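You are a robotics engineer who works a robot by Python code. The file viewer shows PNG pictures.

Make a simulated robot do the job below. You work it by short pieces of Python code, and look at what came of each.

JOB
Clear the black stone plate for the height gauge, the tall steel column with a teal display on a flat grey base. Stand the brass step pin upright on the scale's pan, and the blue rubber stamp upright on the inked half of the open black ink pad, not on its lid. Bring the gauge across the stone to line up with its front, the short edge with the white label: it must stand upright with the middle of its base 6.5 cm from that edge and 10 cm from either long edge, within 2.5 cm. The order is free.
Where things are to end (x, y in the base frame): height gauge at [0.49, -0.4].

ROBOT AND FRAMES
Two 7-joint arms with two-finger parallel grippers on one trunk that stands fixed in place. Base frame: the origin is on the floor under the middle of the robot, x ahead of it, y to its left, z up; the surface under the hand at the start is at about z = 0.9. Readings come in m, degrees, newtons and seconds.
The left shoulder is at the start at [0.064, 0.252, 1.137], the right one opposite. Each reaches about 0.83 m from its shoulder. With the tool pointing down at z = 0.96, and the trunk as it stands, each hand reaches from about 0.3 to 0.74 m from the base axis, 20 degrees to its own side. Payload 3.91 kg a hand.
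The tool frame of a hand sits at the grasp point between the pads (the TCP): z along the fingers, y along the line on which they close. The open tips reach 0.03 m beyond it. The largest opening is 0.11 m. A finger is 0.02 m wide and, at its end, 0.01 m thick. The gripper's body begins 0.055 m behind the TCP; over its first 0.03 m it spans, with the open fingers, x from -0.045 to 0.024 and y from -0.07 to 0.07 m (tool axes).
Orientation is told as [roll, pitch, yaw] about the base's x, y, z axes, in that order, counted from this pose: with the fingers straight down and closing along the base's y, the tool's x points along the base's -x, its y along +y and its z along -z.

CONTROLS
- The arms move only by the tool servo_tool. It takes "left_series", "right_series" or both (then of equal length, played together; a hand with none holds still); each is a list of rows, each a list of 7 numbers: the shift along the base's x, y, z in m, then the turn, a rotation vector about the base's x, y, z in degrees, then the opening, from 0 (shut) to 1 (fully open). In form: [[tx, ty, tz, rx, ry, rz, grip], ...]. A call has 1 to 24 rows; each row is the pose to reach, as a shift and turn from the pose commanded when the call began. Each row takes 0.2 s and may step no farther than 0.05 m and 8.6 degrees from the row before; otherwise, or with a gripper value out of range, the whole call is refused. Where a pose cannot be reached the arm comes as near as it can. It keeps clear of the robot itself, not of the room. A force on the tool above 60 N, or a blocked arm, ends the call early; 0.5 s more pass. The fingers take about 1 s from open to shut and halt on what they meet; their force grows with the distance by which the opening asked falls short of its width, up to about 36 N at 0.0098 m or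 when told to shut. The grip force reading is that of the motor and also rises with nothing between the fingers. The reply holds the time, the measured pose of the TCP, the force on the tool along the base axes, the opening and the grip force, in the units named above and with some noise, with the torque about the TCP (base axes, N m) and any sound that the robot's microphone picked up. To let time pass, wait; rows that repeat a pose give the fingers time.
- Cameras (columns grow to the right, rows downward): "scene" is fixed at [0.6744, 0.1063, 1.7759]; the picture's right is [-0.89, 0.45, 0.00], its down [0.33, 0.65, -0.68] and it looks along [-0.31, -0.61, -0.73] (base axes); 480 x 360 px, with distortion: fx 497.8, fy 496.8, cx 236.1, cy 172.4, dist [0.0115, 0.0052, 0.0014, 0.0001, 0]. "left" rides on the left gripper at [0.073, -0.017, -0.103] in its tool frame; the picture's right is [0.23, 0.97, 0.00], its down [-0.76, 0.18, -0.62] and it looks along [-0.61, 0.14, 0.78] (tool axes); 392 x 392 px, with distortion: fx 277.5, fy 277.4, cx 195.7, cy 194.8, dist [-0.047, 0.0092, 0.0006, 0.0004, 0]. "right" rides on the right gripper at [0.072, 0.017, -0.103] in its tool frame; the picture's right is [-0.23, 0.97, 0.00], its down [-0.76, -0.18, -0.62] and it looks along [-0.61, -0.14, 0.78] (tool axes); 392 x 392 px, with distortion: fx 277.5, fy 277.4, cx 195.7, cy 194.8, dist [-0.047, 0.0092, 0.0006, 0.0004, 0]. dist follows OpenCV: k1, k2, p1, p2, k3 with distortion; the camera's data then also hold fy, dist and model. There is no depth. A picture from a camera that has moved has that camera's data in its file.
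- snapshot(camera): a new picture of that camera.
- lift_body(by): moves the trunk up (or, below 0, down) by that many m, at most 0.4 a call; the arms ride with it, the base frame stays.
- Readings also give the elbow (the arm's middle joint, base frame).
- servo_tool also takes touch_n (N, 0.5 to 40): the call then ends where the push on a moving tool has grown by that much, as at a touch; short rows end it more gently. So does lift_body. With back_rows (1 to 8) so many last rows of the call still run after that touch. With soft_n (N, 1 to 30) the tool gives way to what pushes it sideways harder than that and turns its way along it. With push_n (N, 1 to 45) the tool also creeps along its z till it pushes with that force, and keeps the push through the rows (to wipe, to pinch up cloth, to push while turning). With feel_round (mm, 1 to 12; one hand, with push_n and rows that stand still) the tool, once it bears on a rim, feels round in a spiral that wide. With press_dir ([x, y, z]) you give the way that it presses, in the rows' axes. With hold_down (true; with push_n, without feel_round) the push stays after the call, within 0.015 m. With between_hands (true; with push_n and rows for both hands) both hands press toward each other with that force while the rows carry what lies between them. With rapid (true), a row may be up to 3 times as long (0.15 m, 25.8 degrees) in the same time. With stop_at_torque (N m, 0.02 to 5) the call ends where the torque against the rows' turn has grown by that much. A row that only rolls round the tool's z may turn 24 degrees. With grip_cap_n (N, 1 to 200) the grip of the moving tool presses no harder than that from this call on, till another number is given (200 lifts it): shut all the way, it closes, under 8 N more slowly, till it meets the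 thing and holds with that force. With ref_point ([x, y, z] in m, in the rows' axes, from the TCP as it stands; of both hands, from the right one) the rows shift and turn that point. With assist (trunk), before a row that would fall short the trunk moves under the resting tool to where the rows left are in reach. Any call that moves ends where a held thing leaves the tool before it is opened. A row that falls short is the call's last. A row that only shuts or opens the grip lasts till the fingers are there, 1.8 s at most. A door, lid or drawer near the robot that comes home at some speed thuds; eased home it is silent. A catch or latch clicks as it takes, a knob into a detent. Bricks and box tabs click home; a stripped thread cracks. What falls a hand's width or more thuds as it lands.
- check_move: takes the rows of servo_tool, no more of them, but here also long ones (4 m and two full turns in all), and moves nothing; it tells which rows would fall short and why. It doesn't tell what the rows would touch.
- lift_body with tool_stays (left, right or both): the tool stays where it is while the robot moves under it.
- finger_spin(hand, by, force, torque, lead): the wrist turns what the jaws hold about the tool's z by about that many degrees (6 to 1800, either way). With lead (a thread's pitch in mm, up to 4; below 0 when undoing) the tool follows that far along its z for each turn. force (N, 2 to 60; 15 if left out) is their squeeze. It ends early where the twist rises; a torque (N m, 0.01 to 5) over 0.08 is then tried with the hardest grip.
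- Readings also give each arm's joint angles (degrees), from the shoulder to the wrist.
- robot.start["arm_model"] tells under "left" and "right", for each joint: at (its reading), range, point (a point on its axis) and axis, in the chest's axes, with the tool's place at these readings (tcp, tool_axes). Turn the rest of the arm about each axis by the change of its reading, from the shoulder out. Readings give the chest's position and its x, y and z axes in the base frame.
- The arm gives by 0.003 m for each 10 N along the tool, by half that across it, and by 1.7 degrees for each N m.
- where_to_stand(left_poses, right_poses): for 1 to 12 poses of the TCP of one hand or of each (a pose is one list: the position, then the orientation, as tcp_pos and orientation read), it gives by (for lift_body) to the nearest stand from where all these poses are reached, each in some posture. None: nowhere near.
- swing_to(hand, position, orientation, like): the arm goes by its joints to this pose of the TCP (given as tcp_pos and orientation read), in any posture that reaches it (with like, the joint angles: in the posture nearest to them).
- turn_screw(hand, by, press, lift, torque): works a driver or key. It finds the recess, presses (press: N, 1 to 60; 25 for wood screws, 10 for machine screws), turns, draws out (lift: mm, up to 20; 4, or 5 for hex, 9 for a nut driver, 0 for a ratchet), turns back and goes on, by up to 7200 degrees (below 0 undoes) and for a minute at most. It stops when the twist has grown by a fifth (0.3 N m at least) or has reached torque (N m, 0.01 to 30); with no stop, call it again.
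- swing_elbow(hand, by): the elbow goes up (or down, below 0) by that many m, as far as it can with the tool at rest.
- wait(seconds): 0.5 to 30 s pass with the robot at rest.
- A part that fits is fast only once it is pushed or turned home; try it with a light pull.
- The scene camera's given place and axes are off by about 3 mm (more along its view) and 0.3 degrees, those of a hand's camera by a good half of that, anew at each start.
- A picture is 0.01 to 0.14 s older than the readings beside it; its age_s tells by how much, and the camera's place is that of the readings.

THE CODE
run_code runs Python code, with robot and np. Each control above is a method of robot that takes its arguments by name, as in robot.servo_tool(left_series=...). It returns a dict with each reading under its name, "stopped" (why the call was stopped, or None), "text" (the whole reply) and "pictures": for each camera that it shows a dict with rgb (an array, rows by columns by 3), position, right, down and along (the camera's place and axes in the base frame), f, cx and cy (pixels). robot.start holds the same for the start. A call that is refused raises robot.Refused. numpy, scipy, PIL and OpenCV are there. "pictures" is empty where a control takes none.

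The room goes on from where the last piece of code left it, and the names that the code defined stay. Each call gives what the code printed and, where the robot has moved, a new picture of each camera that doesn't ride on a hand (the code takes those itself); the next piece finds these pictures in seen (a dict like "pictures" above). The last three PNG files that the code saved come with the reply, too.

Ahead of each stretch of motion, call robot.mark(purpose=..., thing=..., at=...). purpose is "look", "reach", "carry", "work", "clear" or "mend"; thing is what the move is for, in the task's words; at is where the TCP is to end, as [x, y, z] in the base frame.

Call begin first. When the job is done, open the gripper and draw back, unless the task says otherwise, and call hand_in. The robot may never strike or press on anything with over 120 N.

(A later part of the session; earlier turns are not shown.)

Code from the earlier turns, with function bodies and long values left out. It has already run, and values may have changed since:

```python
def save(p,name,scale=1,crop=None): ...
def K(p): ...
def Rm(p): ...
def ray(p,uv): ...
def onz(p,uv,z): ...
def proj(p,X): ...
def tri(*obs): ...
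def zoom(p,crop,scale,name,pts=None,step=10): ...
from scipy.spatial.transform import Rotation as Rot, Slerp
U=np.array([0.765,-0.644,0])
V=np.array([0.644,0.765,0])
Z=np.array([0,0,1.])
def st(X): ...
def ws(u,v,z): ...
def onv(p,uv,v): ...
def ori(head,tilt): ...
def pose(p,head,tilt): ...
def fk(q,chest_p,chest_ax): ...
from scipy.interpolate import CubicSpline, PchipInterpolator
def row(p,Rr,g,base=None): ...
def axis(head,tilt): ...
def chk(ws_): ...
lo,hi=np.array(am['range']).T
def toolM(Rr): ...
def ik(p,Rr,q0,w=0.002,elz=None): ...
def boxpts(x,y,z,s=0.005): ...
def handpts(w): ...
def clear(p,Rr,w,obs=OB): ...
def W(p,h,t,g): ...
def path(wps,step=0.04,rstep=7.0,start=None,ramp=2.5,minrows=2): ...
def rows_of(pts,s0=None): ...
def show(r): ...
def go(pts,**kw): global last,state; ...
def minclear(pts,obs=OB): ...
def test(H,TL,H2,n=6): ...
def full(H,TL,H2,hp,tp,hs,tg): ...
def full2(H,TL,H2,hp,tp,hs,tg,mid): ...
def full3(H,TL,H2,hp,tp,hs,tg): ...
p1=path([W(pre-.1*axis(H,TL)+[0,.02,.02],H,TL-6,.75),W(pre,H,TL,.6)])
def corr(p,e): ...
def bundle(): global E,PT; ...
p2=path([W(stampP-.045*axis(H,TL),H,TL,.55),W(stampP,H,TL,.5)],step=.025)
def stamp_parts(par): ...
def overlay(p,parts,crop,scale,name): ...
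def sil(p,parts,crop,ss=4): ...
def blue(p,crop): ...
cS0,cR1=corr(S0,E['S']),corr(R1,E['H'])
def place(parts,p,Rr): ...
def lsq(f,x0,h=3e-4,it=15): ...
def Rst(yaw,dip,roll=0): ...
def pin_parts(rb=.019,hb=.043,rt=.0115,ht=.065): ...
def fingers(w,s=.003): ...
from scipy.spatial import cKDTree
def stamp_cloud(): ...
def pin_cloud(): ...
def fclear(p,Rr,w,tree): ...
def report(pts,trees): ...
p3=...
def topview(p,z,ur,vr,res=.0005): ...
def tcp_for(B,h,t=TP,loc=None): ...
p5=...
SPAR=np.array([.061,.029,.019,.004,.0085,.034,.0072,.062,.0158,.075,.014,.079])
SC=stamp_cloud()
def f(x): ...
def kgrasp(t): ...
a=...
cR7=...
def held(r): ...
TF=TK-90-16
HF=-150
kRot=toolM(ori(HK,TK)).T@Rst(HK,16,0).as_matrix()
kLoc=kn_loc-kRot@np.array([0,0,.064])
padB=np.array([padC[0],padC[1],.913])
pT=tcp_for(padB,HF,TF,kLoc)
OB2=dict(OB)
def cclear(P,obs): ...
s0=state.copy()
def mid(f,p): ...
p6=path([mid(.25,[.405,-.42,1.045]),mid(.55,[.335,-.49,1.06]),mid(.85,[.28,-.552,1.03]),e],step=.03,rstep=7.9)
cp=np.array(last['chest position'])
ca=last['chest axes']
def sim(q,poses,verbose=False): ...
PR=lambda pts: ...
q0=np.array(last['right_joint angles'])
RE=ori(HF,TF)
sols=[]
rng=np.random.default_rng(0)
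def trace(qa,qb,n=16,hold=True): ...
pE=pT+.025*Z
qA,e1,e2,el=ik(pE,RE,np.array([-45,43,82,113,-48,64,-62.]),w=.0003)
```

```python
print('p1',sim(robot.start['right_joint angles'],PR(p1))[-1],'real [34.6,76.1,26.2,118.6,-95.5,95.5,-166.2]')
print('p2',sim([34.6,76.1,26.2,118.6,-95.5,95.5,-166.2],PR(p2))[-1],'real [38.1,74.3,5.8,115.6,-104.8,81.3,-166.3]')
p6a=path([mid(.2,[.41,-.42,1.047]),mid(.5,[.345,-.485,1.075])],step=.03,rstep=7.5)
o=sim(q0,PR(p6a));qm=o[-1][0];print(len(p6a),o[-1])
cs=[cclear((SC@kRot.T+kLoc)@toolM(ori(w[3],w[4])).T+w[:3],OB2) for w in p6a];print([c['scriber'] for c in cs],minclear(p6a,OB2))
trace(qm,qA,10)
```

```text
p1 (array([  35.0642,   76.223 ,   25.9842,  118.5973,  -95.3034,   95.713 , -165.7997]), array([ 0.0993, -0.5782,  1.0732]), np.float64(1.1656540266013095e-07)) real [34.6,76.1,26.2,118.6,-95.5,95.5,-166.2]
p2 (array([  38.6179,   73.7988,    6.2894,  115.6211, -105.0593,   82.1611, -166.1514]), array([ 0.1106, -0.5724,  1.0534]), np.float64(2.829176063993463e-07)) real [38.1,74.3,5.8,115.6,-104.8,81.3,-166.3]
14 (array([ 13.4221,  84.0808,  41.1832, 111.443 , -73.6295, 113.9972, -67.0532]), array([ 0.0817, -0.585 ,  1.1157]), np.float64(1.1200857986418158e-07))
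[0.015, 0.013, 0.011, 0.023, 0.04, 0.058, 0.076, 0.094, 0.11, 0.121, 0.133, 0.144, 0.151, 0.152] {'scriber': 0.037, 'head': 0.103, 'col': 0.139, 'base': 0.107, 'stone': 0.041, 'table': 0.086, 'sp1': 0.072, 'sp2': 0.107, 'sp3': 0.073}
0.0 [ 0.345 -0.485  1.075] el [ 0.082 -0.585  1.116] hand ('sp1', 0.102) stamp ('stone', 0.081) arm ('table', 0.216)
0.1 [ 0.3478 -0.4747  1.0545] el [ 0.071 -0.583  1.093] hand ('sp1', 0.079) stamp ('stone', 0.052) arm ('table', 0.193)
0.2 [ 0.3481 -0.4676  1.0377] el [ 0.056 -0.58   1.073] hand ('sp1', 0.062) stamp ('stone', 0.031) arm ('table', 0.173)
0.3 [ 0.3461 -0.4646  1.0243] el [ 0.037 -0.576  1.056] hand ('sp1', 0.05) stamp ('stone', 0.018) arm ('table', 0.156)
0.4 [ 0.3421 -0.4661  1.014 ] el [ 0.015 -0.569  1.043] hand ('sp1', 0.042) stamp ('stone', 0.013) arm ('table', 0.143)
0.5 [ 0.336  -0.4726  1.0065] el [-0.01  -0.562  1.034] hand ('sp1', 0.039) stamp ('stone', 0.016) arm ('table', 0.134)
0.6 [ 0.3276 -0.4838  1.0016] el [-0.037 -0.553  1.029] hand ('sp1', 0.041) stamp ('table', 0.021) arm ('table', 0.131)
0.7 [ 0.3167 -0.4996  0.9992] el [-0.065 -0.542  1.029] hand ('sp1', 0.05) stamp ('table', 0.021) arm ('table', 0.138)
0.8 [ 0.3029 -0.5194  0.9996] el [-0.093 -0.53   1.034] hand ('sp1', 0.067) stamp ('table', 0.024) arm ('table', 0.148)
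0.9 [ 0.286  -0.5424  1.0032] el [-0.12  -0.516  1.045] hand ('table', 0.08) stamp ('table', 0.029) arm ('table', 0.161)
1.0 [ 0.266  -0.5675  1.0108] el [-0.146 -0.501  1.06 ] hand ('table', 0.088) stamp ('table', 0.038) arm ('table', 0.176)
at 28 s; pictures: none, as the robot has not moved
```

```python
OB2['table']=((-.245,.6),(-1,.5),(.8,.9));OB2['pad']=((-.05,.06),(-.32,-.19),(.9,.915))
def tmin(qs):
    h=[];s=[];am_=[]
    for q in qs:
        t,ax,pts=fk(q,cp,ca)
        h.append(min(cclear(handpts(.03)@ax.T+t,OB2).values()));s.append(min(cclear((SC[::3]@kRot.T+kLoc)@ax.T+t,OB2).values()))
        am_.append(min(cclear(np.linspace(pts[3],pts[5],12),OB2).values()))
    return min(h),np.array(s).round(3),min(am_)
for fr,pm in ((.6,[.32,-.52,1.10]),(.7,[.30,-.54,1.09]),(.8,[.285,-.555,1.085]),(.7,[.30,-.55,1.11])):
    pa=path([mid(.15,[.41,-.405,1.03]),mid(fr*.6,[.355,-.47,1.075]),mid(fr,pm)],step=.03,rstep=7.5)
    o=sim(q0,PR(pa));qm=o[-1][0]
    print(fr,len(pa),qm.round(0),o[-1][1],'maxJ6',max(x[0][5] for x in o).round(0),robot.check_move(right_series=rows_of(pa))['text'][:60]);print('   rows',tmin([x[0] for x in o]))
    print('   swing',tmin([qm+(qA-qm)*f for f in np.linspace(0,1,9)]),[fk(qm+(qA-qm)*f,cp,ca)[0].round(3) for f in (.25,.5,.75)])
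```

```text
0.6 16 [-22.  80.  81. 105. -66. 114. -63.] [ 0.0455 -0.5849  1.1139] maxJ6 115.0 every row is in reach
   rows (0.04, array([0.016, 0.017, 0.02 , 0.032, 0.035, 0.039, 0.045, 0.056, 0.071, 0.083, 0.092, 0.095, 0.097, 0.099, 0.1  , 0.1  ]), 0.193)
   swing (0.073, array([0.1  , 0.079, 0.062, 0.049, 0.039, 0.032, 0.027, 0.024, 0.023]), 0.163) [array([ 0.315, -0.519,  1.063]), array([ 0.306, -0.525,  1.037]), array([ 0.29 , -0.541,  1.021])]
0.7 18 [ -8.  71.  73. 104. -66. 115. -55.] [ 0.0237 -0.5758  1.0633] maxJ6 115.0 every row is in reach
   rows (0.041, array([0.016, 0.017, 0.02 , 0.033, 0.035, 0.037, 0.041, 0.047, 0.056, 0.067, 0.077, 0.084, 0.086, 0.087, 0.088, 0.089, 0.089, 0.089]), 0.163)
   swing (0.073, array([0.089, 0.071, 0.057, 0.046, 0.038, 0.031, 0.027, 0.024, 0.023]), 0.137) [array([ 0.303, -0.532,  1.056]), array([ 0.298, -0.533,  1.033]), array([ 0.286, -0.545,  1.018])]
0.8 20 [  2.  62.  73. 104. -68. 115. -47.] [ 0.0145 -0.5586  1.0118] maxJ6 115.0 every row is in reach
   rows (0.041, array([0.016, 0.017, 0.02 , 0.034, 0.035, 0.036, 0.039, 0.042, 0.047, 0.055, 0.063, 0.071, 0.08 , 0.08 , 0.081, 0.082, 0.083, 0.085, 0.086, 0.086]), 0.112)
   swing (0.073, array([0.086, 0.073, 0.061, 0.051, 0.043, 0.037, 0.031, 0.026, 0.023]), 0.105) [array([ 0.291, -0.545,  1.057]), array([ 0.289, -0.543,  1.036]), array([ 0.28 , -0.551,  1.02 ])]
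0.7 18 [-15.  74.  81. 100. -64. 115. -57.] [ 0.0239 -0.5799  1.0849] maxJ6 115.0 every row is in reach
   rows (0.041, array([0.016, 0.017, 0.02 , 0.033, 0.035, 0.037, 0.04 , 0.044, 0.054, 0.066, 0.078, 0.088, 0.092, 0.096, 0.101, 0.105, 0.108, 0.109]), 0.185)
   swing (0.073, array([0.109, 0.089, 0.073, 0.059, 0.048, 0.039, 0.032, 0.027, 0.023]), 0.151) [array([ 0.302, -0.544,  1.072]), array([ 0.297, -0.543,  1.044]), array([ 0.285, -0.551,  1.024])]
at 28 s; pictures: scene
```

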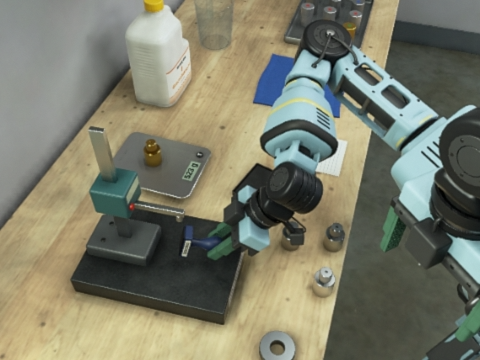

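```python
pa=path([mid(.15,[.41,-.405,1.03]),mid(.36,[.355,-.47,1.075]),mid(.6,[.32,-.52,1.10])],step=.03,rstep=7.5)
robot.mark(purpose='carry',thing='blue rubber stamp',at=[float(x) for x in pT])
go(pa)
R11=robot.snapshot(camera='right')['pictures']['right'];cR11=corr(R11,E['H'])
overlay(cR11,place(stamp_parts(SPAR),*held(last)),(0,0,392,280),3,'a.png')
qm=np.array(last['right_joint angles'])
rest=path([mid(.85,[.28,-.555,1.05]),W(pT+.015*Z,HF,TF,0)],step=.03,rstep=7.5)
o=sim(qm,PR(rest));print([ (x[0].round(0),x[1]) for x in o[::3]+[o[-1]]])
print('swing',tmin([qm+(qA-qm)*f for f in np.linspace(0,1,9)]))
```

```text
stopped None | t 32.2 | right_tcp_pos [0.32, -0.5195, 1.1002] | right_orientation [0.4, 21.3, -100.4] | right_wrist_force [0.7, -0.5, -0.9] | right_moment [0.04, -0.03, 0.0] | right_grip_width 0.03 | right_grip_force 35.7 | right_joint angles [-16.7, 79.6, 76.3, 105.2, -66.8, 114.8, -62.5] | right_elbow [0.0475, -0.5852, 1.1078] | chest position [0.0453, 0.0002, 1.1448] | 
[(array([-17.,  80.,  76., 105., -66., 115., -62.]), array([ 0.0466, -0.5845,  1.1076])), (array([-16.,  70.,  78., 105., -65., 110., -56.]), array([ 0.0078, -0.5739,  1.0654])), (array([-14.,  56.,  79., 107., -65., 102., -50.]), array([-0.0365, -0.5453,  1.0102])), (array([-11.,  41.,  78., 111., -69.,  91., -49.]), array([-0.0721, -0.4936,  0.9484])), (array([-10.,  37.,  77., 112., -70.,  88., -49.]), array([-0.0783, -0.4761,  0.9319]))]
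swing (0.073, array([0.098, 0.076, 0.059, 0.046, 0.036, 0.03 , 0.025, 0.023, 0.023]), 0.156)
at 32 s; pictures: scene, a.png
```

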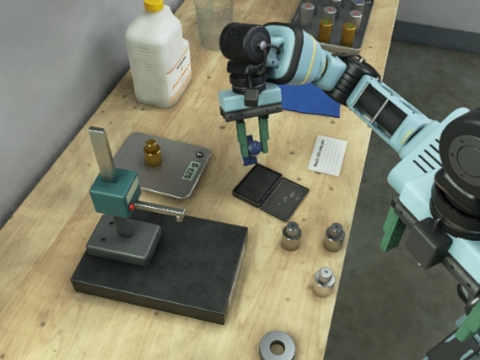

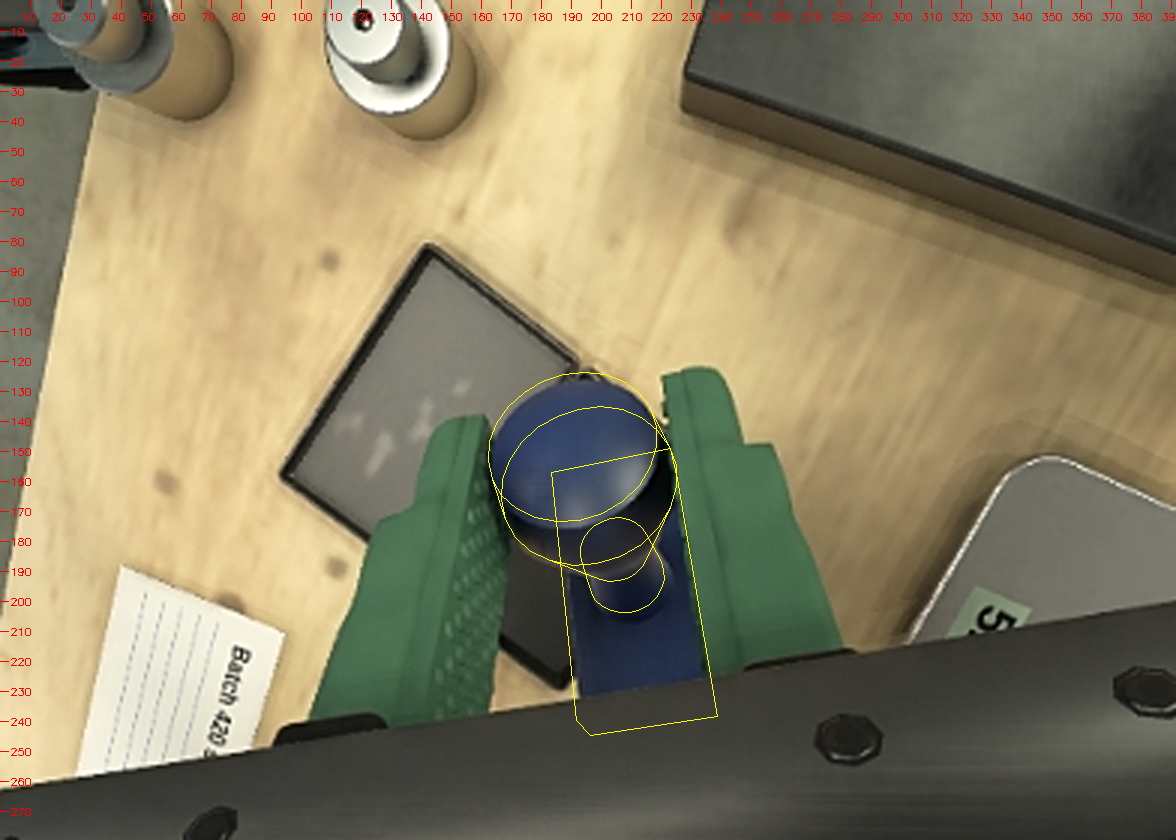

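```python
r=robot.swing_to(hand='right',position=[float(x) for x in pE],orientation=[0,-TF,HF],like=[float(x) for x in qA]);show(r);last=r
if r['stopped'] is None: state=W(pE,HF,TF,0)
R12=robot.snapshot(camera='right')['pictures']['right'];cR12=corr(R12,E['H'])
S6=robot.snapshot(camera='scene')['pictures']['scene'];cS6=corr(S6,E['S'])
overlay(cR12,place(stamp_parts(SPAR),*held(last))+[np.array([PT[k] for k in('padA','padB','padC','padD')])],(0,0,392,280),3,'a.png')
overlay(cS6,place(stamp_parts(SPAR),*held(last)),(220,120,320,220),9,'b.png')
print(held(last)[0],held(last)[1].as_matrix())
```

```text
stopped None | t 34.3 | right_tcp_pos [0.2663, -0.5671, 1.0102] | right_orientation [0.0, 61.7, -149.9] | right_wrist_force [-0.2, -0.1, -0.9] | right_moment [0.02, 0.06, -0.02] | right_grip_width 0.03 | right_grip_force 35.4 | right_joint angles [-41.9, 42.7, 79.9, 112.8, -50.7, 65.1, -61.7] | right_elbow [-0.1419, -0.4951, 1.0535] | chest position [0.0452, -0.0004, 1.1485] | 
[ 0.2793 -0.5595  0.9373] [[-0.8651  0.5015  0.0045]
 [-0.5015 -0.8652  0.0026]
 [ 0.0052  0.      1.    ]]
at 34 s; pictures: scene, a.png, b.png
```

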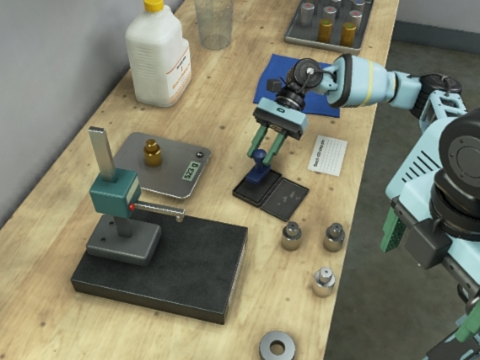

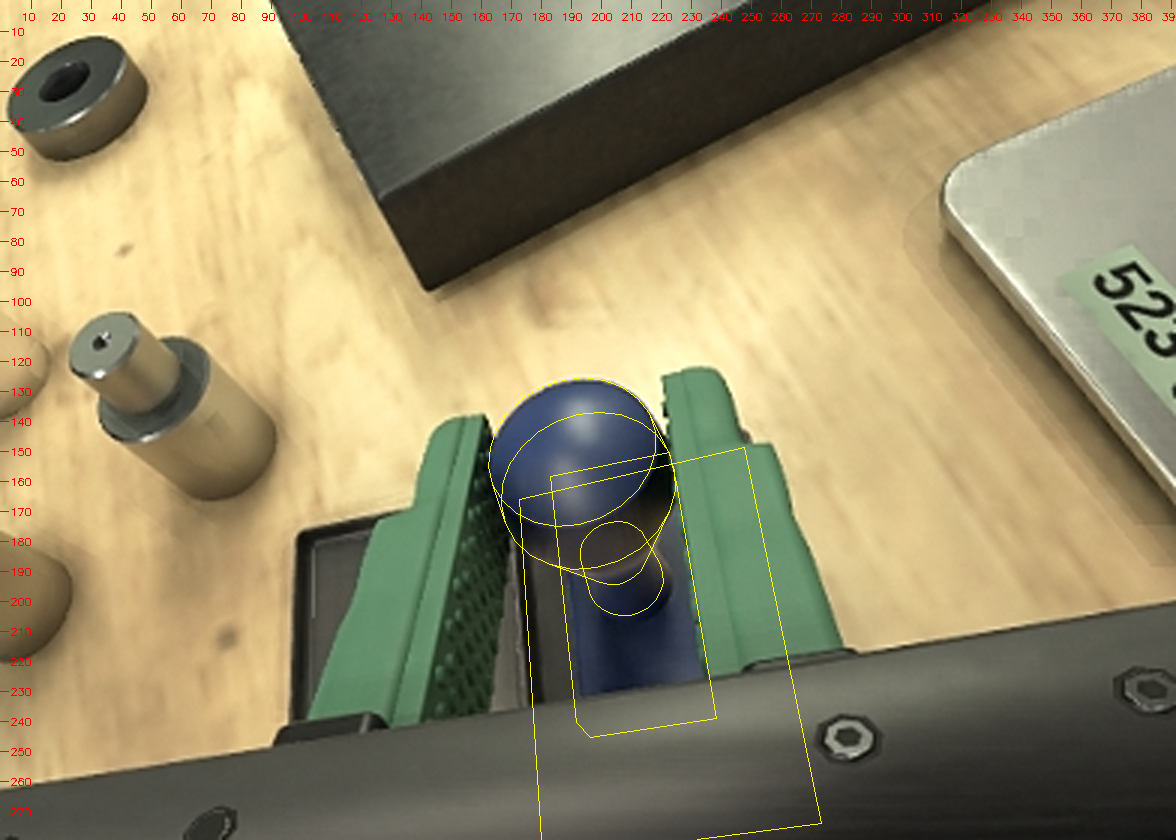

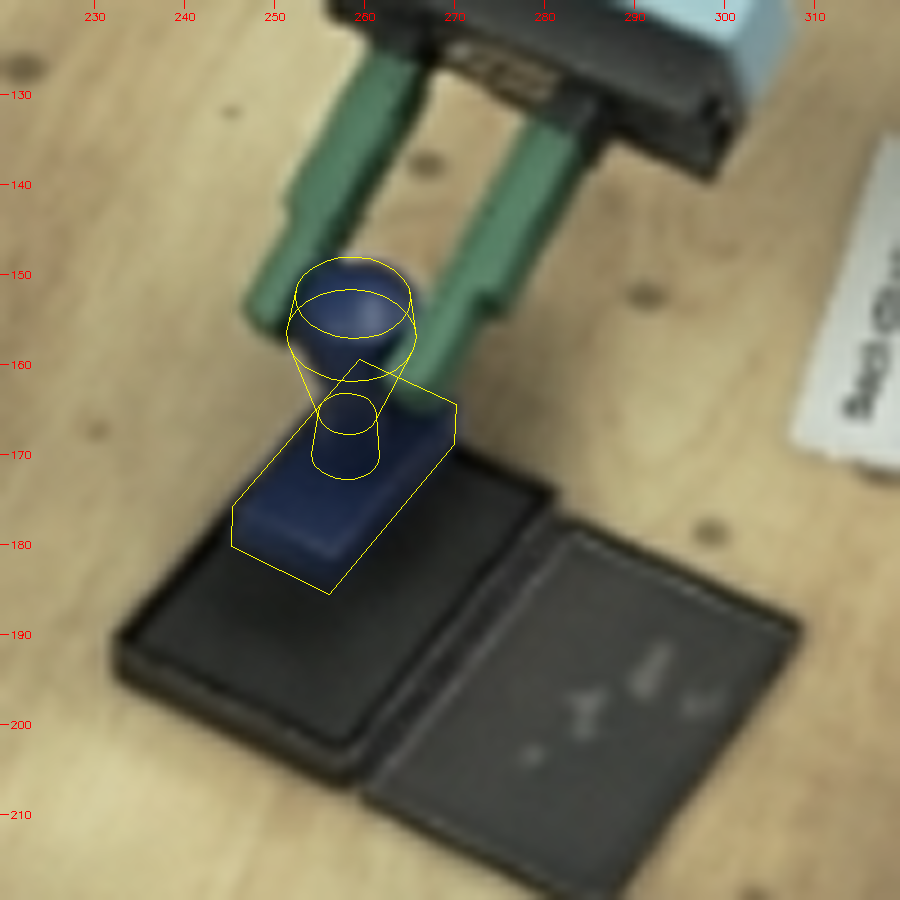

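```python
pts=[W(pT+dz*Z,HF,TF,0) for dz in (.021,.016,.011,.007,.004,.001,-.002,-.004,-.006,-.008)]
go(pts,touch_n=3)
S7=robot.snapshot(camera='scene')['pictures']['scene'];cS7=corr(S7,E['S'])
overlay(cS7,place(stamp_parts(SPAR),*held(last)),(220,120,320,220),9,'b.png')
print(held(last)[0],last['text'])
```

```text
stopped stopped in row 8 (right hand): the force on the tool changed by as much as was asked; the commanded pose now lies on the row's line, as far along as the tool got | t 36.4 | right_tcp_pos [0.2659, -0.5671, 0.9877] | right_orientation [0.0, 61.7, -149.8] | right_wrist_force [-0.2, -0.3, 1.1] | right_moment [0.01, 0.0, 0.02] | right_grip_width 0.03 | right_grip_force 36.6 | right_joint angles [-40.5, 42.0, 76.0, 112.1, -51.8, 64.1, -64.3] | right_elbow [-0.1462, -0.4958, 1.0438] | chest position [0.0448, -0.0003, 1.1484] | 
  >> stopped in row 8 (right hand): the force on the tool changed by as much as was asked; the commanded pose now lies on the row's line, as far along as the tool got
[ 0.2789 -0.5595  0.9148] t: 36.4
left_tcp_pos: [0.363, -0.0554, 1.317]
left_orientation: [-0.1, 0.0, 0.1]
left_wrist_force: [-0.5, -0.2, -0.3]
left_moment: [-0.01, -0.01, -0.03]
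left_grip_width: 0.11
left_grip_force: 0.1
left_joint angles: [157.4, -2.0, -74.0, 67.9, -54.0, 114.7, -95.9]
left_elbow: [0.3088, 0.2107, 1.3638]
right_tcp_pos: [0.2659, -0.5671, 0.9877]
right_orientation: [0.0, 61.7, -149.8]
right_wrist_force: [-0.2, -0.3, 1.1]
right_moment: [0.01, 0.0, 0.02]
right_grip_width: 0.03
right_grip_force: 36.6
right_joint angles: [-40.5, 42.0, 76.0, 112.1, -51.8, 64.1, -64.3]
right_elbow: [-0.1462, -0.4958, 1.0438]
right joints allow a turn about the tool's z of: [250.0, -120.0]
trunk travel left (down, up): [-0.402, 0.112]
chest position: [0.0448, -0.0003, 1.1484]
chest axes: [[0.8943, 0.0, -0.4476], [0.0, 1.0, -0.0001], [0.4476, 0.0001, 0.8943]]
stopped in row 8 (right hand): the force on the tool changed by as much as was asked; the commanded pose now lies on the row's line, as far along as the tool got
at 36 s; pictures: scene, b.png
```

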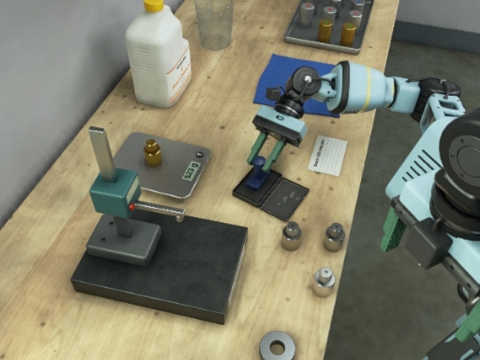

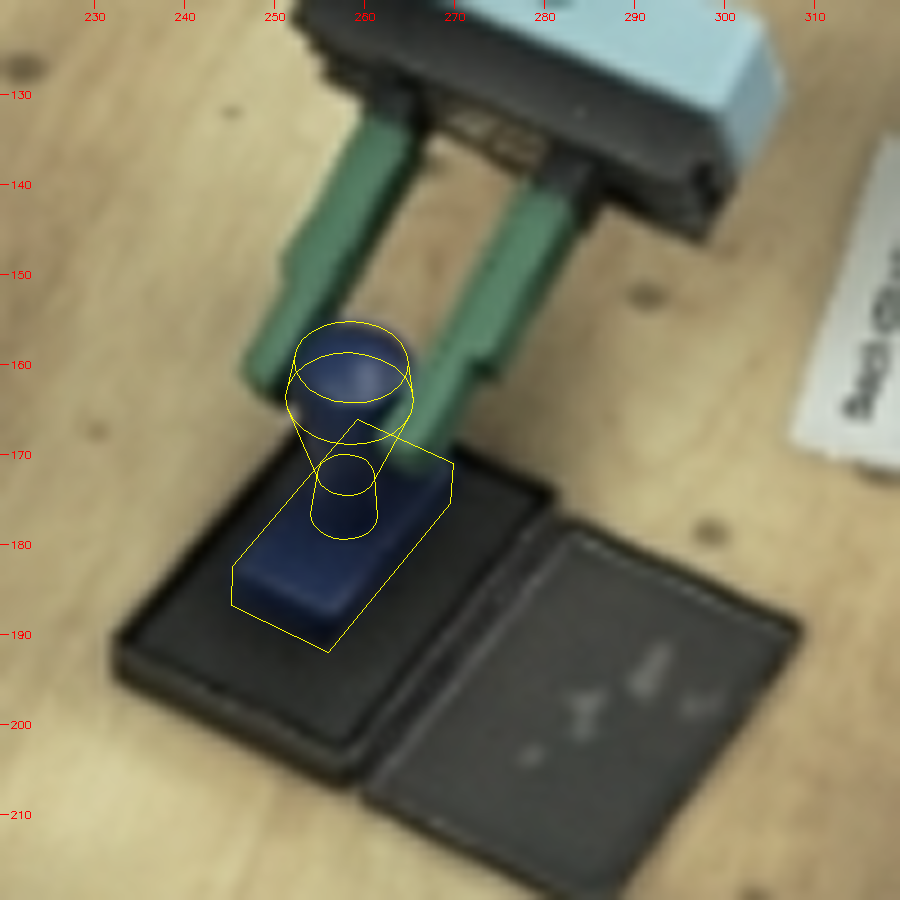

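```python
def gbox(u0,u1,v0,v1,z0,z1): return np.array([ws(u,v,z) for u in(u0,u1) for v in(v0,v1) for z in(z0,z1)])
def gauge_parts(du=0,dv=0,dz=0):
    B=[(.165,.288,-.041,.041,.948,.980),(.2085,.2345,-.006,.004,.98,1.264),(.183,.250,-.031,.029,1.08,1.141),(.0915,.183,-.005,.004,1.083,1.094)]
    return [gbox(*b)+du*U+dv*V+dz*Z for b in B]
stoneTop=[gbox(-.002,.299,-.1,.1,.948,.948)]
overlay(cS7,gauge_parts()+stoneTop,(60,115,260,335),5,'a.png')
overlay(cR7,gauge_parts(),(100,120,260,250),6,'b.png')
overlay(cR1,gauge_parts(),(80,80,300,250),5,'c.png')
```

```text
at 36 s; pictures: a.png, b.png, c.png
```

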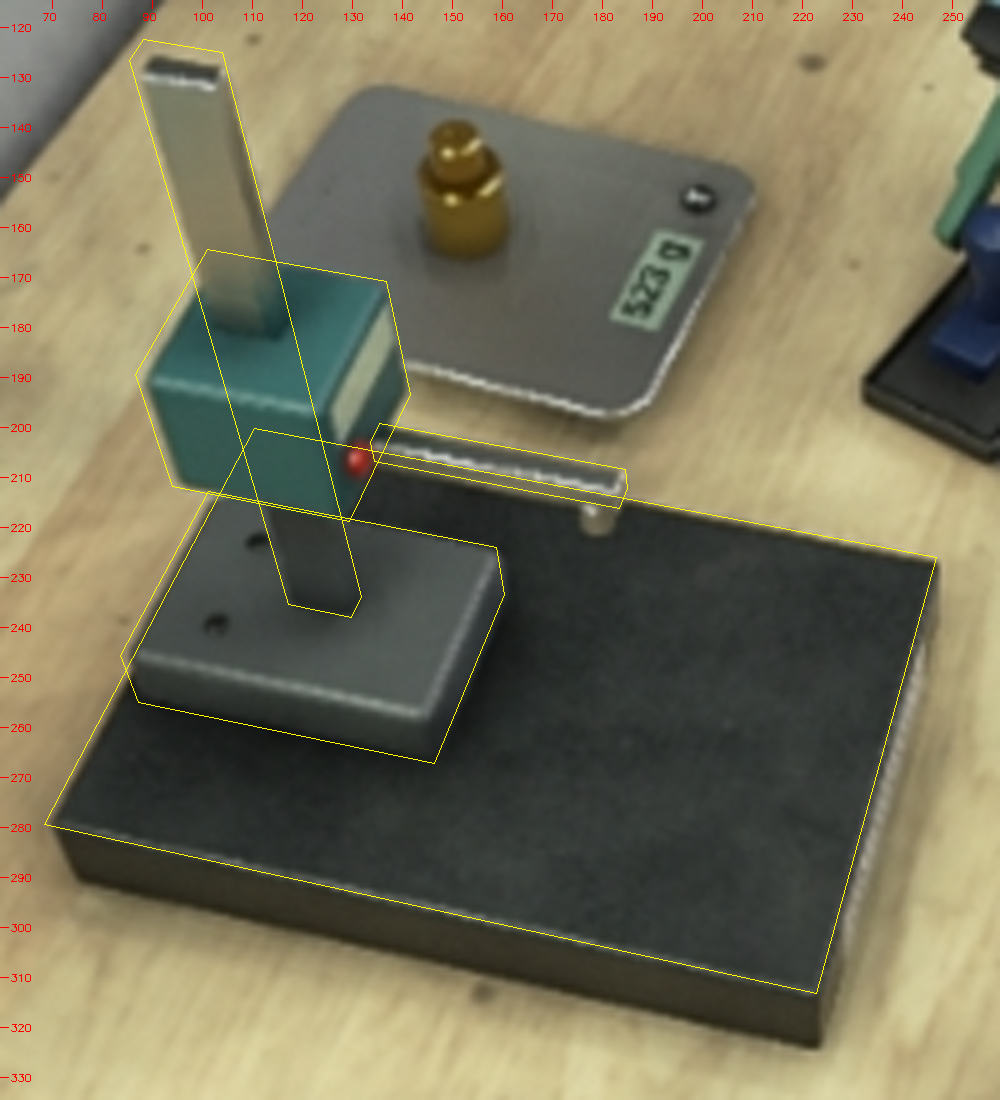

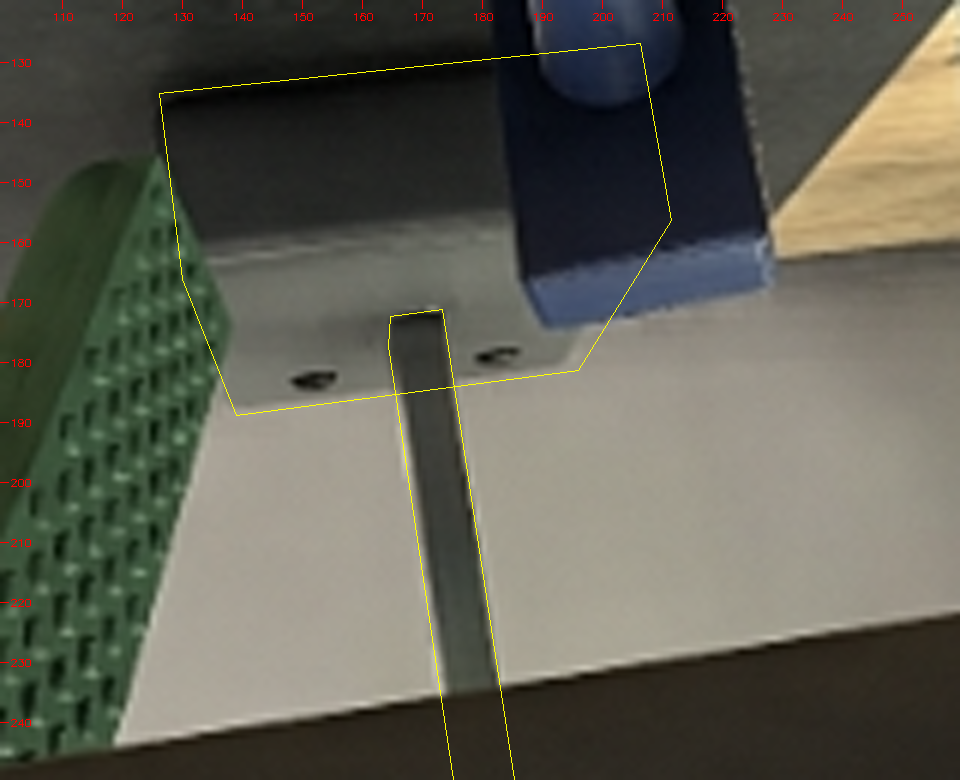

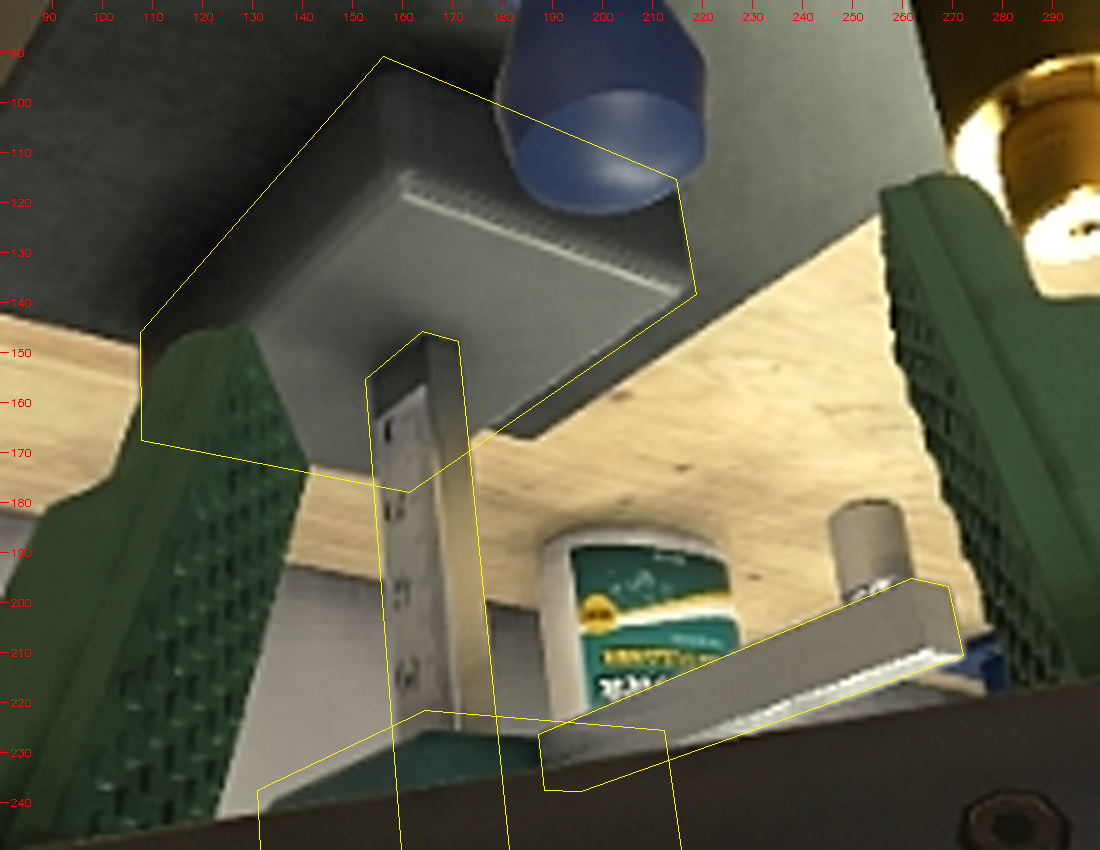

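```python
cp=np.array(last['chest position']);ca=last['chest axes'];q0=np.array(last['right_joint angles'])
HG=-40.1
stampT=cKDTree(held(last)[1].apply(SC)+held(last)[0])
OB2['stamp']=((st(padB)[0]-.02,st(padB)[0]+.02),(st(padB)[1]-.02,st(padB)[1]+.02),(.9,.995));OB2['pin']=((.24,.285),(-.28,-.24),(.9,.98))
rel=state.copy();rel[5]=.58
def mk(f,p,TG,g=.6): return W(p,HF+(HG-HF)*f,TF+(TG-TF)*f,g)
for TG in (55,62):
    gG=ws(.2213,-.001,1.195)-.005*axis(HG,TG);gpre=gG-.075*axis(HG,TG)
    b=path([W(state[:3]+[-.005,-.003,.045],HF+3,TF+3,.62),mk(.3,[.31,-.54,1.11],TG),mk(.7,[.44,-.48,1.21],TG),W(gpre,HG,TG,.6)],start=rel,step=.04,rstep=8.3,ramp=2)
    o=sim(q0,PR(b));print(TG,len(b),minclear(b,OB2))
    for q,el,e1 in o[::3]+[o[-1]]: print('  ',q.round(0),el,round(e1,4))
    ex=[W(gG,HG,TG,.6),W(gG-.162*U,HG,TG,.6),W(gG-.162*U-.05*axis(HG,TG),HG,TG,.6)]
    print(robot.check_move(right_series=rows_of(b[1::2]+[b[-1]]+ex))['text'])
    print([x[0].round(0) for x in sim(o[-1][0],PR(ex))])
    qG=ik(gpre,ori(HG,TG),np.array([0,110,40,110,-120,70,-100.]))[0];print(qG)
```

```text
55 22 {'scriber': 0.093, 'head': 0.07, 'col': 0.033, 'base': 0.196, 'stone': 0.136, 'table': 0.072, 'sp1': 0.102, 'sp2': 0.148, 'sp3': 0.219, 'pad': 0.057, 'stamp': 0.006, 'pin': 0.185}
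   [-41.  42.  77. 112. -51.  65. -64.] [-0.1437 -0.4984  1.0471] 0.0
   [-49.  55.  96. 108. -52.  83. -57.] [-0.0976 -0.5431  1.1021] 0.0
   [-54.  72. 106. 104. -60. 101. -56.] [-0.0149 -0.5773  1.1348] 0.0
   [-66.  88. 126. 103. -70. 115. -59.] [ 0.0742 -0.5858  1.1568] 0.0055
   [ 12. 112.  38.  98. -72. 110. -75.] [ 0.1203 -0.5545  1.2698] 0.0
   [  7. 123.  40.  98. -82. 102. -88.] [ 0.1503 -0.5218  1.3165] 0.0
   [  4. 126.  41. 101. -97.  90. -98.] [ 0.1641 -0.5086  1.3283] 0.0
   [   3.  126.   40.  104. -110.   78. -101.] [ 0.1688 -0.5119  1.3212] 0.0
   [   3.  126.   40.  104. -110.   78. -101.] [ 0.1688 -0.5119  1.3212] 0.0
right hand would fall short: row 5, 6, 7, 8, 9, 10, 11, 12, 13, 14 (row 5: joint 6 at its end (1 is at the shoulder); short by 0.01 m and 4.0 degrees; another posture of the arm reaches the last pose; with assist the robot looks for a place from which the rows are in reach)
[array([  -6.,  126.,   38.,   95., -114.,   69., -103.]), array([   8.,  123.,   40.,  126., -110.,   88.,  -85.]), array([  12.,  125.,   44.,  129., -103.,   92.,  -84.])]
[   0.4528  124.1908   43.4284  103.5471 -110.995    79.9541 -101.9599]
62 23 {'scriber': 0.093, 'head': 0.067, 'col': 0.036, 'base': 0.197, 'stone': 0.136, 'table': 0.072, 'sp1': 0.102, 'sp2': 0.148, 'sp3': 0.219, 'pad': 0.057, 'stamp': 0.006, 'pin': 0.185}
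   [-41.  42.  77. 112. -51.  65. -64.] [-0.1437 -0.4983  1.047 ] 0.0
   [-49.  55.  95. 108. -52.  83. -56.] [-0.0996 -0.5419  1.1017] 0.0
   [-54.  71. 106. 105. -60. 100. -55.] [-0.0208 -0.5758  1.1345] 0.0
   [-66.  86. 126. 103. -70. 115. -57.] [ 0.067  -0.586   1.1569] 0.0036
   [ 11. 109.  41. 100. -74. 113. -71.] [ 0.1169 -0.5616  1.2536] 0.0
   [  6. 120.  43. 101. -84. 106. -83.] [ 0.1473 -0.53    1.305 ] 0.0
   [   4.  124.   42.  105. -100.   95.  -92.] [ 0.161  -0.5161  1.3195] 0.0
   [   2.  123.   41.  110. -119.   80.  -95.] [ 0.1664 -0.5204  1.3099] 0.0
   [   2.  123.   40.  110. -120.   79.  -95.] [ 0.1667 -0.5211  1.3085] 0.0
right hand would fall short: row 5, 6, 7, 8, 9, 10, 11, 12, 13, 14, 15 (row 5: joint 1, 6 at its end (1 is at the shoulder); short by 0.005 m and 2.0 degrees; another posture of the arm reaches the last pose; with assist the robot looks for a place from which the rows are in reach)
[array([  -7.,  124.,   39.,   99., -124.,   69.,  -97.]), array([   5.,  122.,   41.,  130., -119.,   91.,  -81.]), array([   9.,  124.,   45.,  134., -112.,   96.,  -79.])]
[   0.7249  122.3845   41.6328  109.9883 -120.5579   80.0782  -95.5522]
at 36 s; pictures: scene
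```

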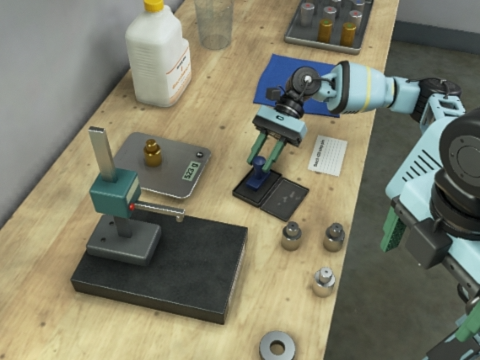

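```python
TG=58
gG=ws(.2213,-.001,1.195)-.005*axis(HG,TG);gpre=gG-.085*axis(HG,TG)
up=W(state[:3]+[-.008,-.005,.065],HF+4,TF+4,.62)
b=path([up],start=rel,step=.025,ramp=2)
o=sim(q0,PR(b));qu=o[-1][0];print(len(b),qu,min(fclear(w[:3],ori(w[3],w[4]),w[5]*.11,stampT) for w in b))
qG=ik(gpre,ori(HG,TG),np.array([0,122,42,108,-115,80,-100.]))[0];print(qG)
for f in np.linspace(0,1,13):
    q=qu+(qG-qu)*f;t,ax,pts=fk(q,cp,ca);hc=cclear(handpts(.068)@ax.T+t,OB2)
    print(round(f,2),t,pts[3].round(2),sorted(hc.items(),key=lambda k:k[1])[:2])
print(robot.check_move(right_series=rows_of([rel]+b))['text'])
```

```text
5 [-44.9386  46.3742  88.8776 110.4979 -49.1221  73.391  -58.4211] 0.0164
[   1.4881  123.3405   43.3095  107.467  -114.3978   81.2488  -99.0455]
0.0 [ 0.2579 -0.5721  1.0527] [-0.13 -0.51  1.07] [('stamp', 0.035), ('pad', 0.113)]
0.08 [ 0.2943 -0.5594  1.0428] [-0.1  -0.54  1.07] [('stamp', 0.023), ('pad', 0.097)]
0.17 [ 0.329  -0.5457  1.0376] [-0.07 -0.55  1.07] [('stamp', 0.03), ('pad', 0.086)]
0.25 [ 0.3617 -0.532   1.0368] [-0.03 -0.57  1.08] [('stamp', 0.031), ('pad', 0.082)]
0.33 [ 0.3923 -0.519   1.0405] [ 0.   -0.58  1.09] [('stamp', 0.038), ('stone', 0.07)]
0.42 [ 0.4207 -0.5072  1.0486] [ 0.04 -0.58  1.11] [('stamp', 0.057), ('stone', 0.064)]
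0.5 [ 0.4469 -0.4969  1.0612] [ 0.07 -0.59  1.13] [('scriber', 0.043), ('head', 0.053)]
0.58 [ 0.4709 -0.4882  1.0787] [ 0.1  -0.58  1.15] [('scriber', 0.018), ('head', 0.029)]
0.67 [ 0.4926 -0.481   1.1011] [ 0.12 -0.58  1.18] [('scriber', 0.0), ('head', 0.02)]
0.75 [ 0.5116 -0.4748  1.1288] [ 0.14 -0.57  1.21] [('head', 0.013), ('scriber', 0.017)]
0.83 [ 0.5277 -0.4691  1.1617] [ 0.15 -0.56  1.25] [('head', 0.015), ('col', 0.038)]
0.92 [ 0.5401 -0.463   1.1998] [ 0.16 -0.54  1.28] [('head', 0.034), ('col', 0.037)]
1.0 [ 0.5483 -0.4557  1.2427] [ 0.17 -0.52  1.31] [('col', 0.041), ('head', 0.077)]
every row is in reach
at 36 s; pictures: scene
```

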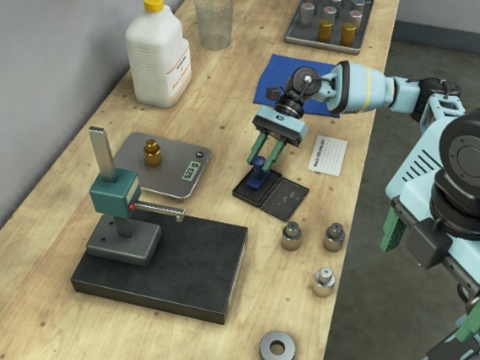

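```python
def gpath(Ra,Rb,wps,s0,step=.04,rstep=8.0,ramp=2):
    # wps: rows of x,y,z,fraction,grip
    sl=Slerp([0,1],Rot.concatenate([Ra,Rb]));ang=np.degrees((Rb*Ra.inv()).magnitude())
    P=np.array([np.r_[s0[:3],0,s0[5]]]+wps)
    cst=lambda a,b:max(np.linalg.norm(b[:3]-a[:3])/step,abs(b[3]-a[3])*ang/rstep,1e-7)
    s=np.r_[0,np.cumsum([cst(a,b) for a,b in zip(P[:-1],P[1:])])];sp=PchipInterpolator(s,P)
    ss=np.linspace(0,s[-1],400);D=sp(ss);c=np.r_[0,np.cumsum([cst(a,b) for a,b in zip(D[:-1],D[1:])])]
    n=int(np.ceil(c[-1]+ramp));tt=np.linspace(0,n,2000);v=np.minimum(1,np.minimum(tt,n-tt)/ramp);v=.5-.5*np.cos(np.pi*v);x=np.cumsum(v);x=x/x[-1]*c[-1]
    o=[sp(np.interp(np.interp(k,tt,x),c,ss)) for k in range(1,n+1)]
    return [(w[:3],sl(float(np.clip(w[3],0,1))),w[4]) for w in o]
def grows(g,s0): return [row(p,Rr,gr,{'p':s0[:3],'R':ori(s0[3],s0[4])}) for p,Rr,gr in g]
gpre=gG-.075*axis(HG,TG)
ex=[(gG,ori(HG,TG),.6),(gG-.162*U,ori(HG,TG),.6),(gG-.162*U-.05*axis(HG,TG),ori(HG,TG),.6)]
cands={}
for nm,w1,w2 in (('a',[.33,-.55,1.12,.3,.62],[.45,-.49,1.22,.7,.6]),('b',[.36,-.56,1.13,.25,.62],[.47,-.50,1.23,.65,.6]),('c',[.32,-.55,1.16,.2,.62],[.45,-.5,1.25,.6,.6])):
    g=gpath(ori(state[3],state[4]),ori(HG,TG),[np.r_[state[:3]+[-.003,-.002,.045],.02,.62],np.array(w1),np.array(w2),np.r_[gpre,1,.6]],rel);cands[nm]=g
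    o=sim(q0,[(p,Rr) for p,Rr,_ in g]);cs=[clear(p,Rr,gr*.11,OB2) for p,Rr,gr in g]
    print(nm,len(g),{k:min(c[k] for c in cs) for k in cs[0]},[fclear(p,Rr,gr*.11,stampT) for p,Rr,gr in g[:7]])
    for q,el,e1 in o[::3]+[o[-1]]: print('  ',q.round(0),el,round(e1,4))
    print(robot.check_move(right_series=grows(g[1::2]+[g[-1]]+ex,state))['text'][:250])
```

```text
a 22 {'scriber': 0.117, 'head': 0.071, 'col': 0.034, 'base': 0.213, 'stone': 0.136, 'table': 0.071, 'sp1': 0.102, 'sp2': 0.148, 'sp3': 0.218, 'pad': 0.056, 'stamp': 0.006, 'pin': 0.185} [0.0165, 0.0222, 0.0426, 0.0533, 0.0618, 0.069, 0.0786]
   [-41.  42.  77. 112. -52.  65. -64.] [-0.1442 -0.4977  1.0464] 0.0
   [-46.  50.  94. 114. -56.  72. -60.] [-0.1196 -0.5269  1.0844] 0.0
   [-49.  62. 104. 115. -67.  78. -62.] [-0.0682 -0.5588  1.1144] 0.0
   [-51.  76. 113. 115. -80.  89. -65.] [ 0.0054 -0.5815  1.1391] 0.0
   [-49.  92. 118. 113. -94. 101. -72.] [ 0.094  -0.5842  1.162 ] 0.0
   [ -47.  104.  115.  111. -108.  107.  -86.] [ 0.1601 -0.5692  1.181 ] 0.0
   [ -46.  112.  109.  109. -123.  106. -103.] [ 0.2041 -0.5503  1.193 ] 0.0
   [ -46.  116.  104.  106. -133.  101. -113.] [ 0.2252 -0.5386  1.1968] 0.0
   [ -46.  116.  104.  106. -133.  101. -113.] [ 0.2252 -0.5386  1.1968] 0.0
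every row is in reach
b 22 {'scriber': 0.118, 'head': 0.069, 'col': 0.03, 'base': 0.206, 'stone': 0.136, 'table': 0.071, 'sp1': 0.102, 'sp2': 0.148, 'sp3': 0.218, 'pad': 0.056, 'stamp': 0.006, 'pin': 0.18} [0.0165, 0.0223, 0.0447, 0.0623, 0.0786, 0.0964, 0.1152]
   [-41.  42.  77. 112. -52.  65. -64.] [-0.1444 -0.4975  1.0463] 0.0
   [-46.  53.  95. 112. -56.  71. -58.] [-0.1048 -0.5371  1.0896] 0.0
   [-49.  71. 105. 108. -69.  79. -59.] [-0.02   -0.5758  1.1262] 0.0
   [-47.  86. 113. 105. -83.  93. -64.] [ 0.0643 -0.5862  1.152 ] 0.0
   [-44.  99. 113. 104. -96. 103. -75.] [ 0.1355 -0.5762  1.1778] 0.0
   [ -43.  108.  109.  104. -110.  105.  -88.] [ 0.1789 -0.5609  1.1934] 0.0
   [ -43.  113.  104.  106. -123.  103. -103.] [ 0.2079 -0.5467  1.2019] 0.0
   [ -43.  116.  100.  106. -131.  100. -112.] [ 0.2209 -0.5394  1.2043] 0.0
   [ -43.  116.  100.  106. -131.  100. -112.] [ 0.2209 -0.5394  1.2043] 0.0
every row is in reach
c 22 {'scriber': 0.12, 'head': 0.071, 'col': 0.031, 'base': 0.23, 'stone': 0.136, 'table': 0.072, 'sp1': 0.102, 'sp2': 0.148, 'sp3': 0.218, 'pad': 0.057, 'stamp': 0.006, 'pin': 0.185} [0.0166, 0.0226, 0.0501, 0.0794, 0.1079, 0.13, 0.1481]
   [-41.  42.  77. 112. -52.  65. -64.] [-0.1443 -0.4976  1.0464] 0.0
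   [-46.  52.  98. 113. -54.  73. -56.] [-0.1144 -0.5313  1.0897] 0.0
   [-50.  70. 115. 110. -65.  85. -54.] [-0.0277 -0.5739  1.1313] 0.0
   [-49.  88. 123. 105. -81. 100. -60.] [ 0.0735 -0.5857  1.159 ] 0.0
   [-46. 102. 121. 102. -96. 108. -73.] [ 0.1483 -0.5724  1.1824] 0.0
   [ -46.  110.  116.  103. -110.  109.  -89.] [ 0.1889 -0.5569  1.1938] 0.0
   [ -46.  114.  109.  105. -124.  106. -104.] [ 0.215  -0.5439  1.1982] 0.0
   [ -47.  116.  105.  106. -133.  101. -113.] [ 0.2254 -0.5385  1.1965] 0.0
   [ -47.  116.  105.  106. -133.  101. -113.] [ 0.2254 -0.5385  1.1965] 0.0
every row is in reach
at 36 s; pictures: scene
```

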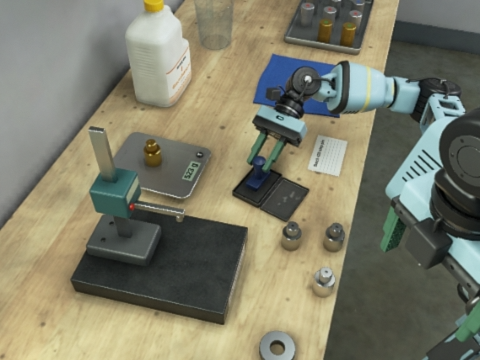

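```python
g=cands['b']
o=sim(q0,[(p,Rr) for p,Rr,_ in g]+[(gG,ori(HG,TG))]+[(gG-d*U,ori(HG,TG)) for d in np.linspace(.02,.162,8)]+[(gG-.162*U-.05*axis(HG,TG),ori(HG,TG))])
for q,el,e1 in o[-10:]: print('  ',q.round(0),el,round(e1,4))
print(robot.check_move(right_series=grows(g,state))['text'])
```

```text
[ -48.  116.   97.   97. -135.   89. -115.] [ 0.2277 -0.5386  1.189 ] 0.0
   [ -48.  115.   97.  101. -135.   91. -113.] [ 0.2221 -0.5418  1.1888] 0.0
   [ -47.  114.   98.  106. -134.   94. -111.] [ 0.2174 -0.5443  1.1888] 0.0
   [ -47.  113.   98.  110. -134.   97. -108.] [ 0.2136 -0.5463  1.1891] 0.0
   [ -46.  113.   98.  114. -133.  100. -106.] [ 0.2108 -0.5476  1.1898] 0.0
   [ -46.  113.   99.  118. -132.  103. -104.] [ 0.209  -0.5483  1.1909] 0.0
   [ -45.  113.   99.  121. -131.  106. -102.] [ 0.2083 -0.5484  1.1924] 0.0
   [ -45.  113.  100.  125. -129.  109. -100.] [ 0.2086 -0.5478  1.1944] 0.0
   [ -44.  113.  100.  128. -128.  112.  -97.] [ 0.2102 -0.5465  1.197 ] 0.0
   [ -29.  116.   91.  131. -118.  115.  -91.] [ 0.205  -0.5382  1.2379] 0.0
every row is in reach
at 36 s; pictures: scene
```

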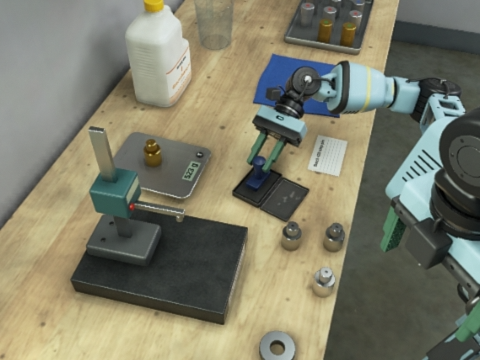

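```python
robot.mark(purpose='clear',thing='blue rubber stamp',at=[float(x) for x in state[:3]+[0,0,.045]])
go([rel])
robot.mark(purpose='reach',thing='height gauge',at=[float(x) for x in gG])
last=robot.servo_tool(right_series=grows(g,state));show(last)
if last['stopped'] is None: state=W(gpre,HG,TG,.6)
R13=robot.snapshot(camera='right')['pictures']['right'];cR13=corr(R13,E['H'])
overlay(cR13,gauge_parts(),(0,0,392,280),3,'a.png')
S8=robot.snapshot(camera='scene')['pictures']['scene']
zoom(S8,(220,130,320,225),8,'b.png')
```

```text
stopped None | t 37.1 | right_tcp_pos [0.266, -0.5678, 0.988] | right_orientation [0.0, 61.7, -149.8] | right_wrist_force [0.5, 0.1, 0.1] | right_moment [0.0, 0.02, 0.02] | right_grip_width 0.0641 | right_grip_force 0.1 | right_joint angles [-40.4, 42.1, 76.0, 112.0, -51.9, 64.0, -64.3] | right_elbow [-0.145, -0.4973, 1.0449] | chest position [0.0449, -0.0004, 1.1484] | 
stopped None | t 41.9 | right_tcp_pos [0.5552, -0.461, 1.2383] | right_orientation [0.4, -57.7, -40.7] | right_wrist_force [0.1, -0.8, 0.4] | right_moment [0.0, 0.0, -0.03] | right_grip_width 0.0657 | right_grip_force 0.1 | right_joint angles [-37.8, 115.6, 94.4, 106.0, -129.5, 98.7, -111.2] | right_elbow [0.2172, -0.5389, 1.2123] | chest position [0.0465, 0.0, 1.1443] |
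at 42 s; pictures: scene, a.png, b.png
```

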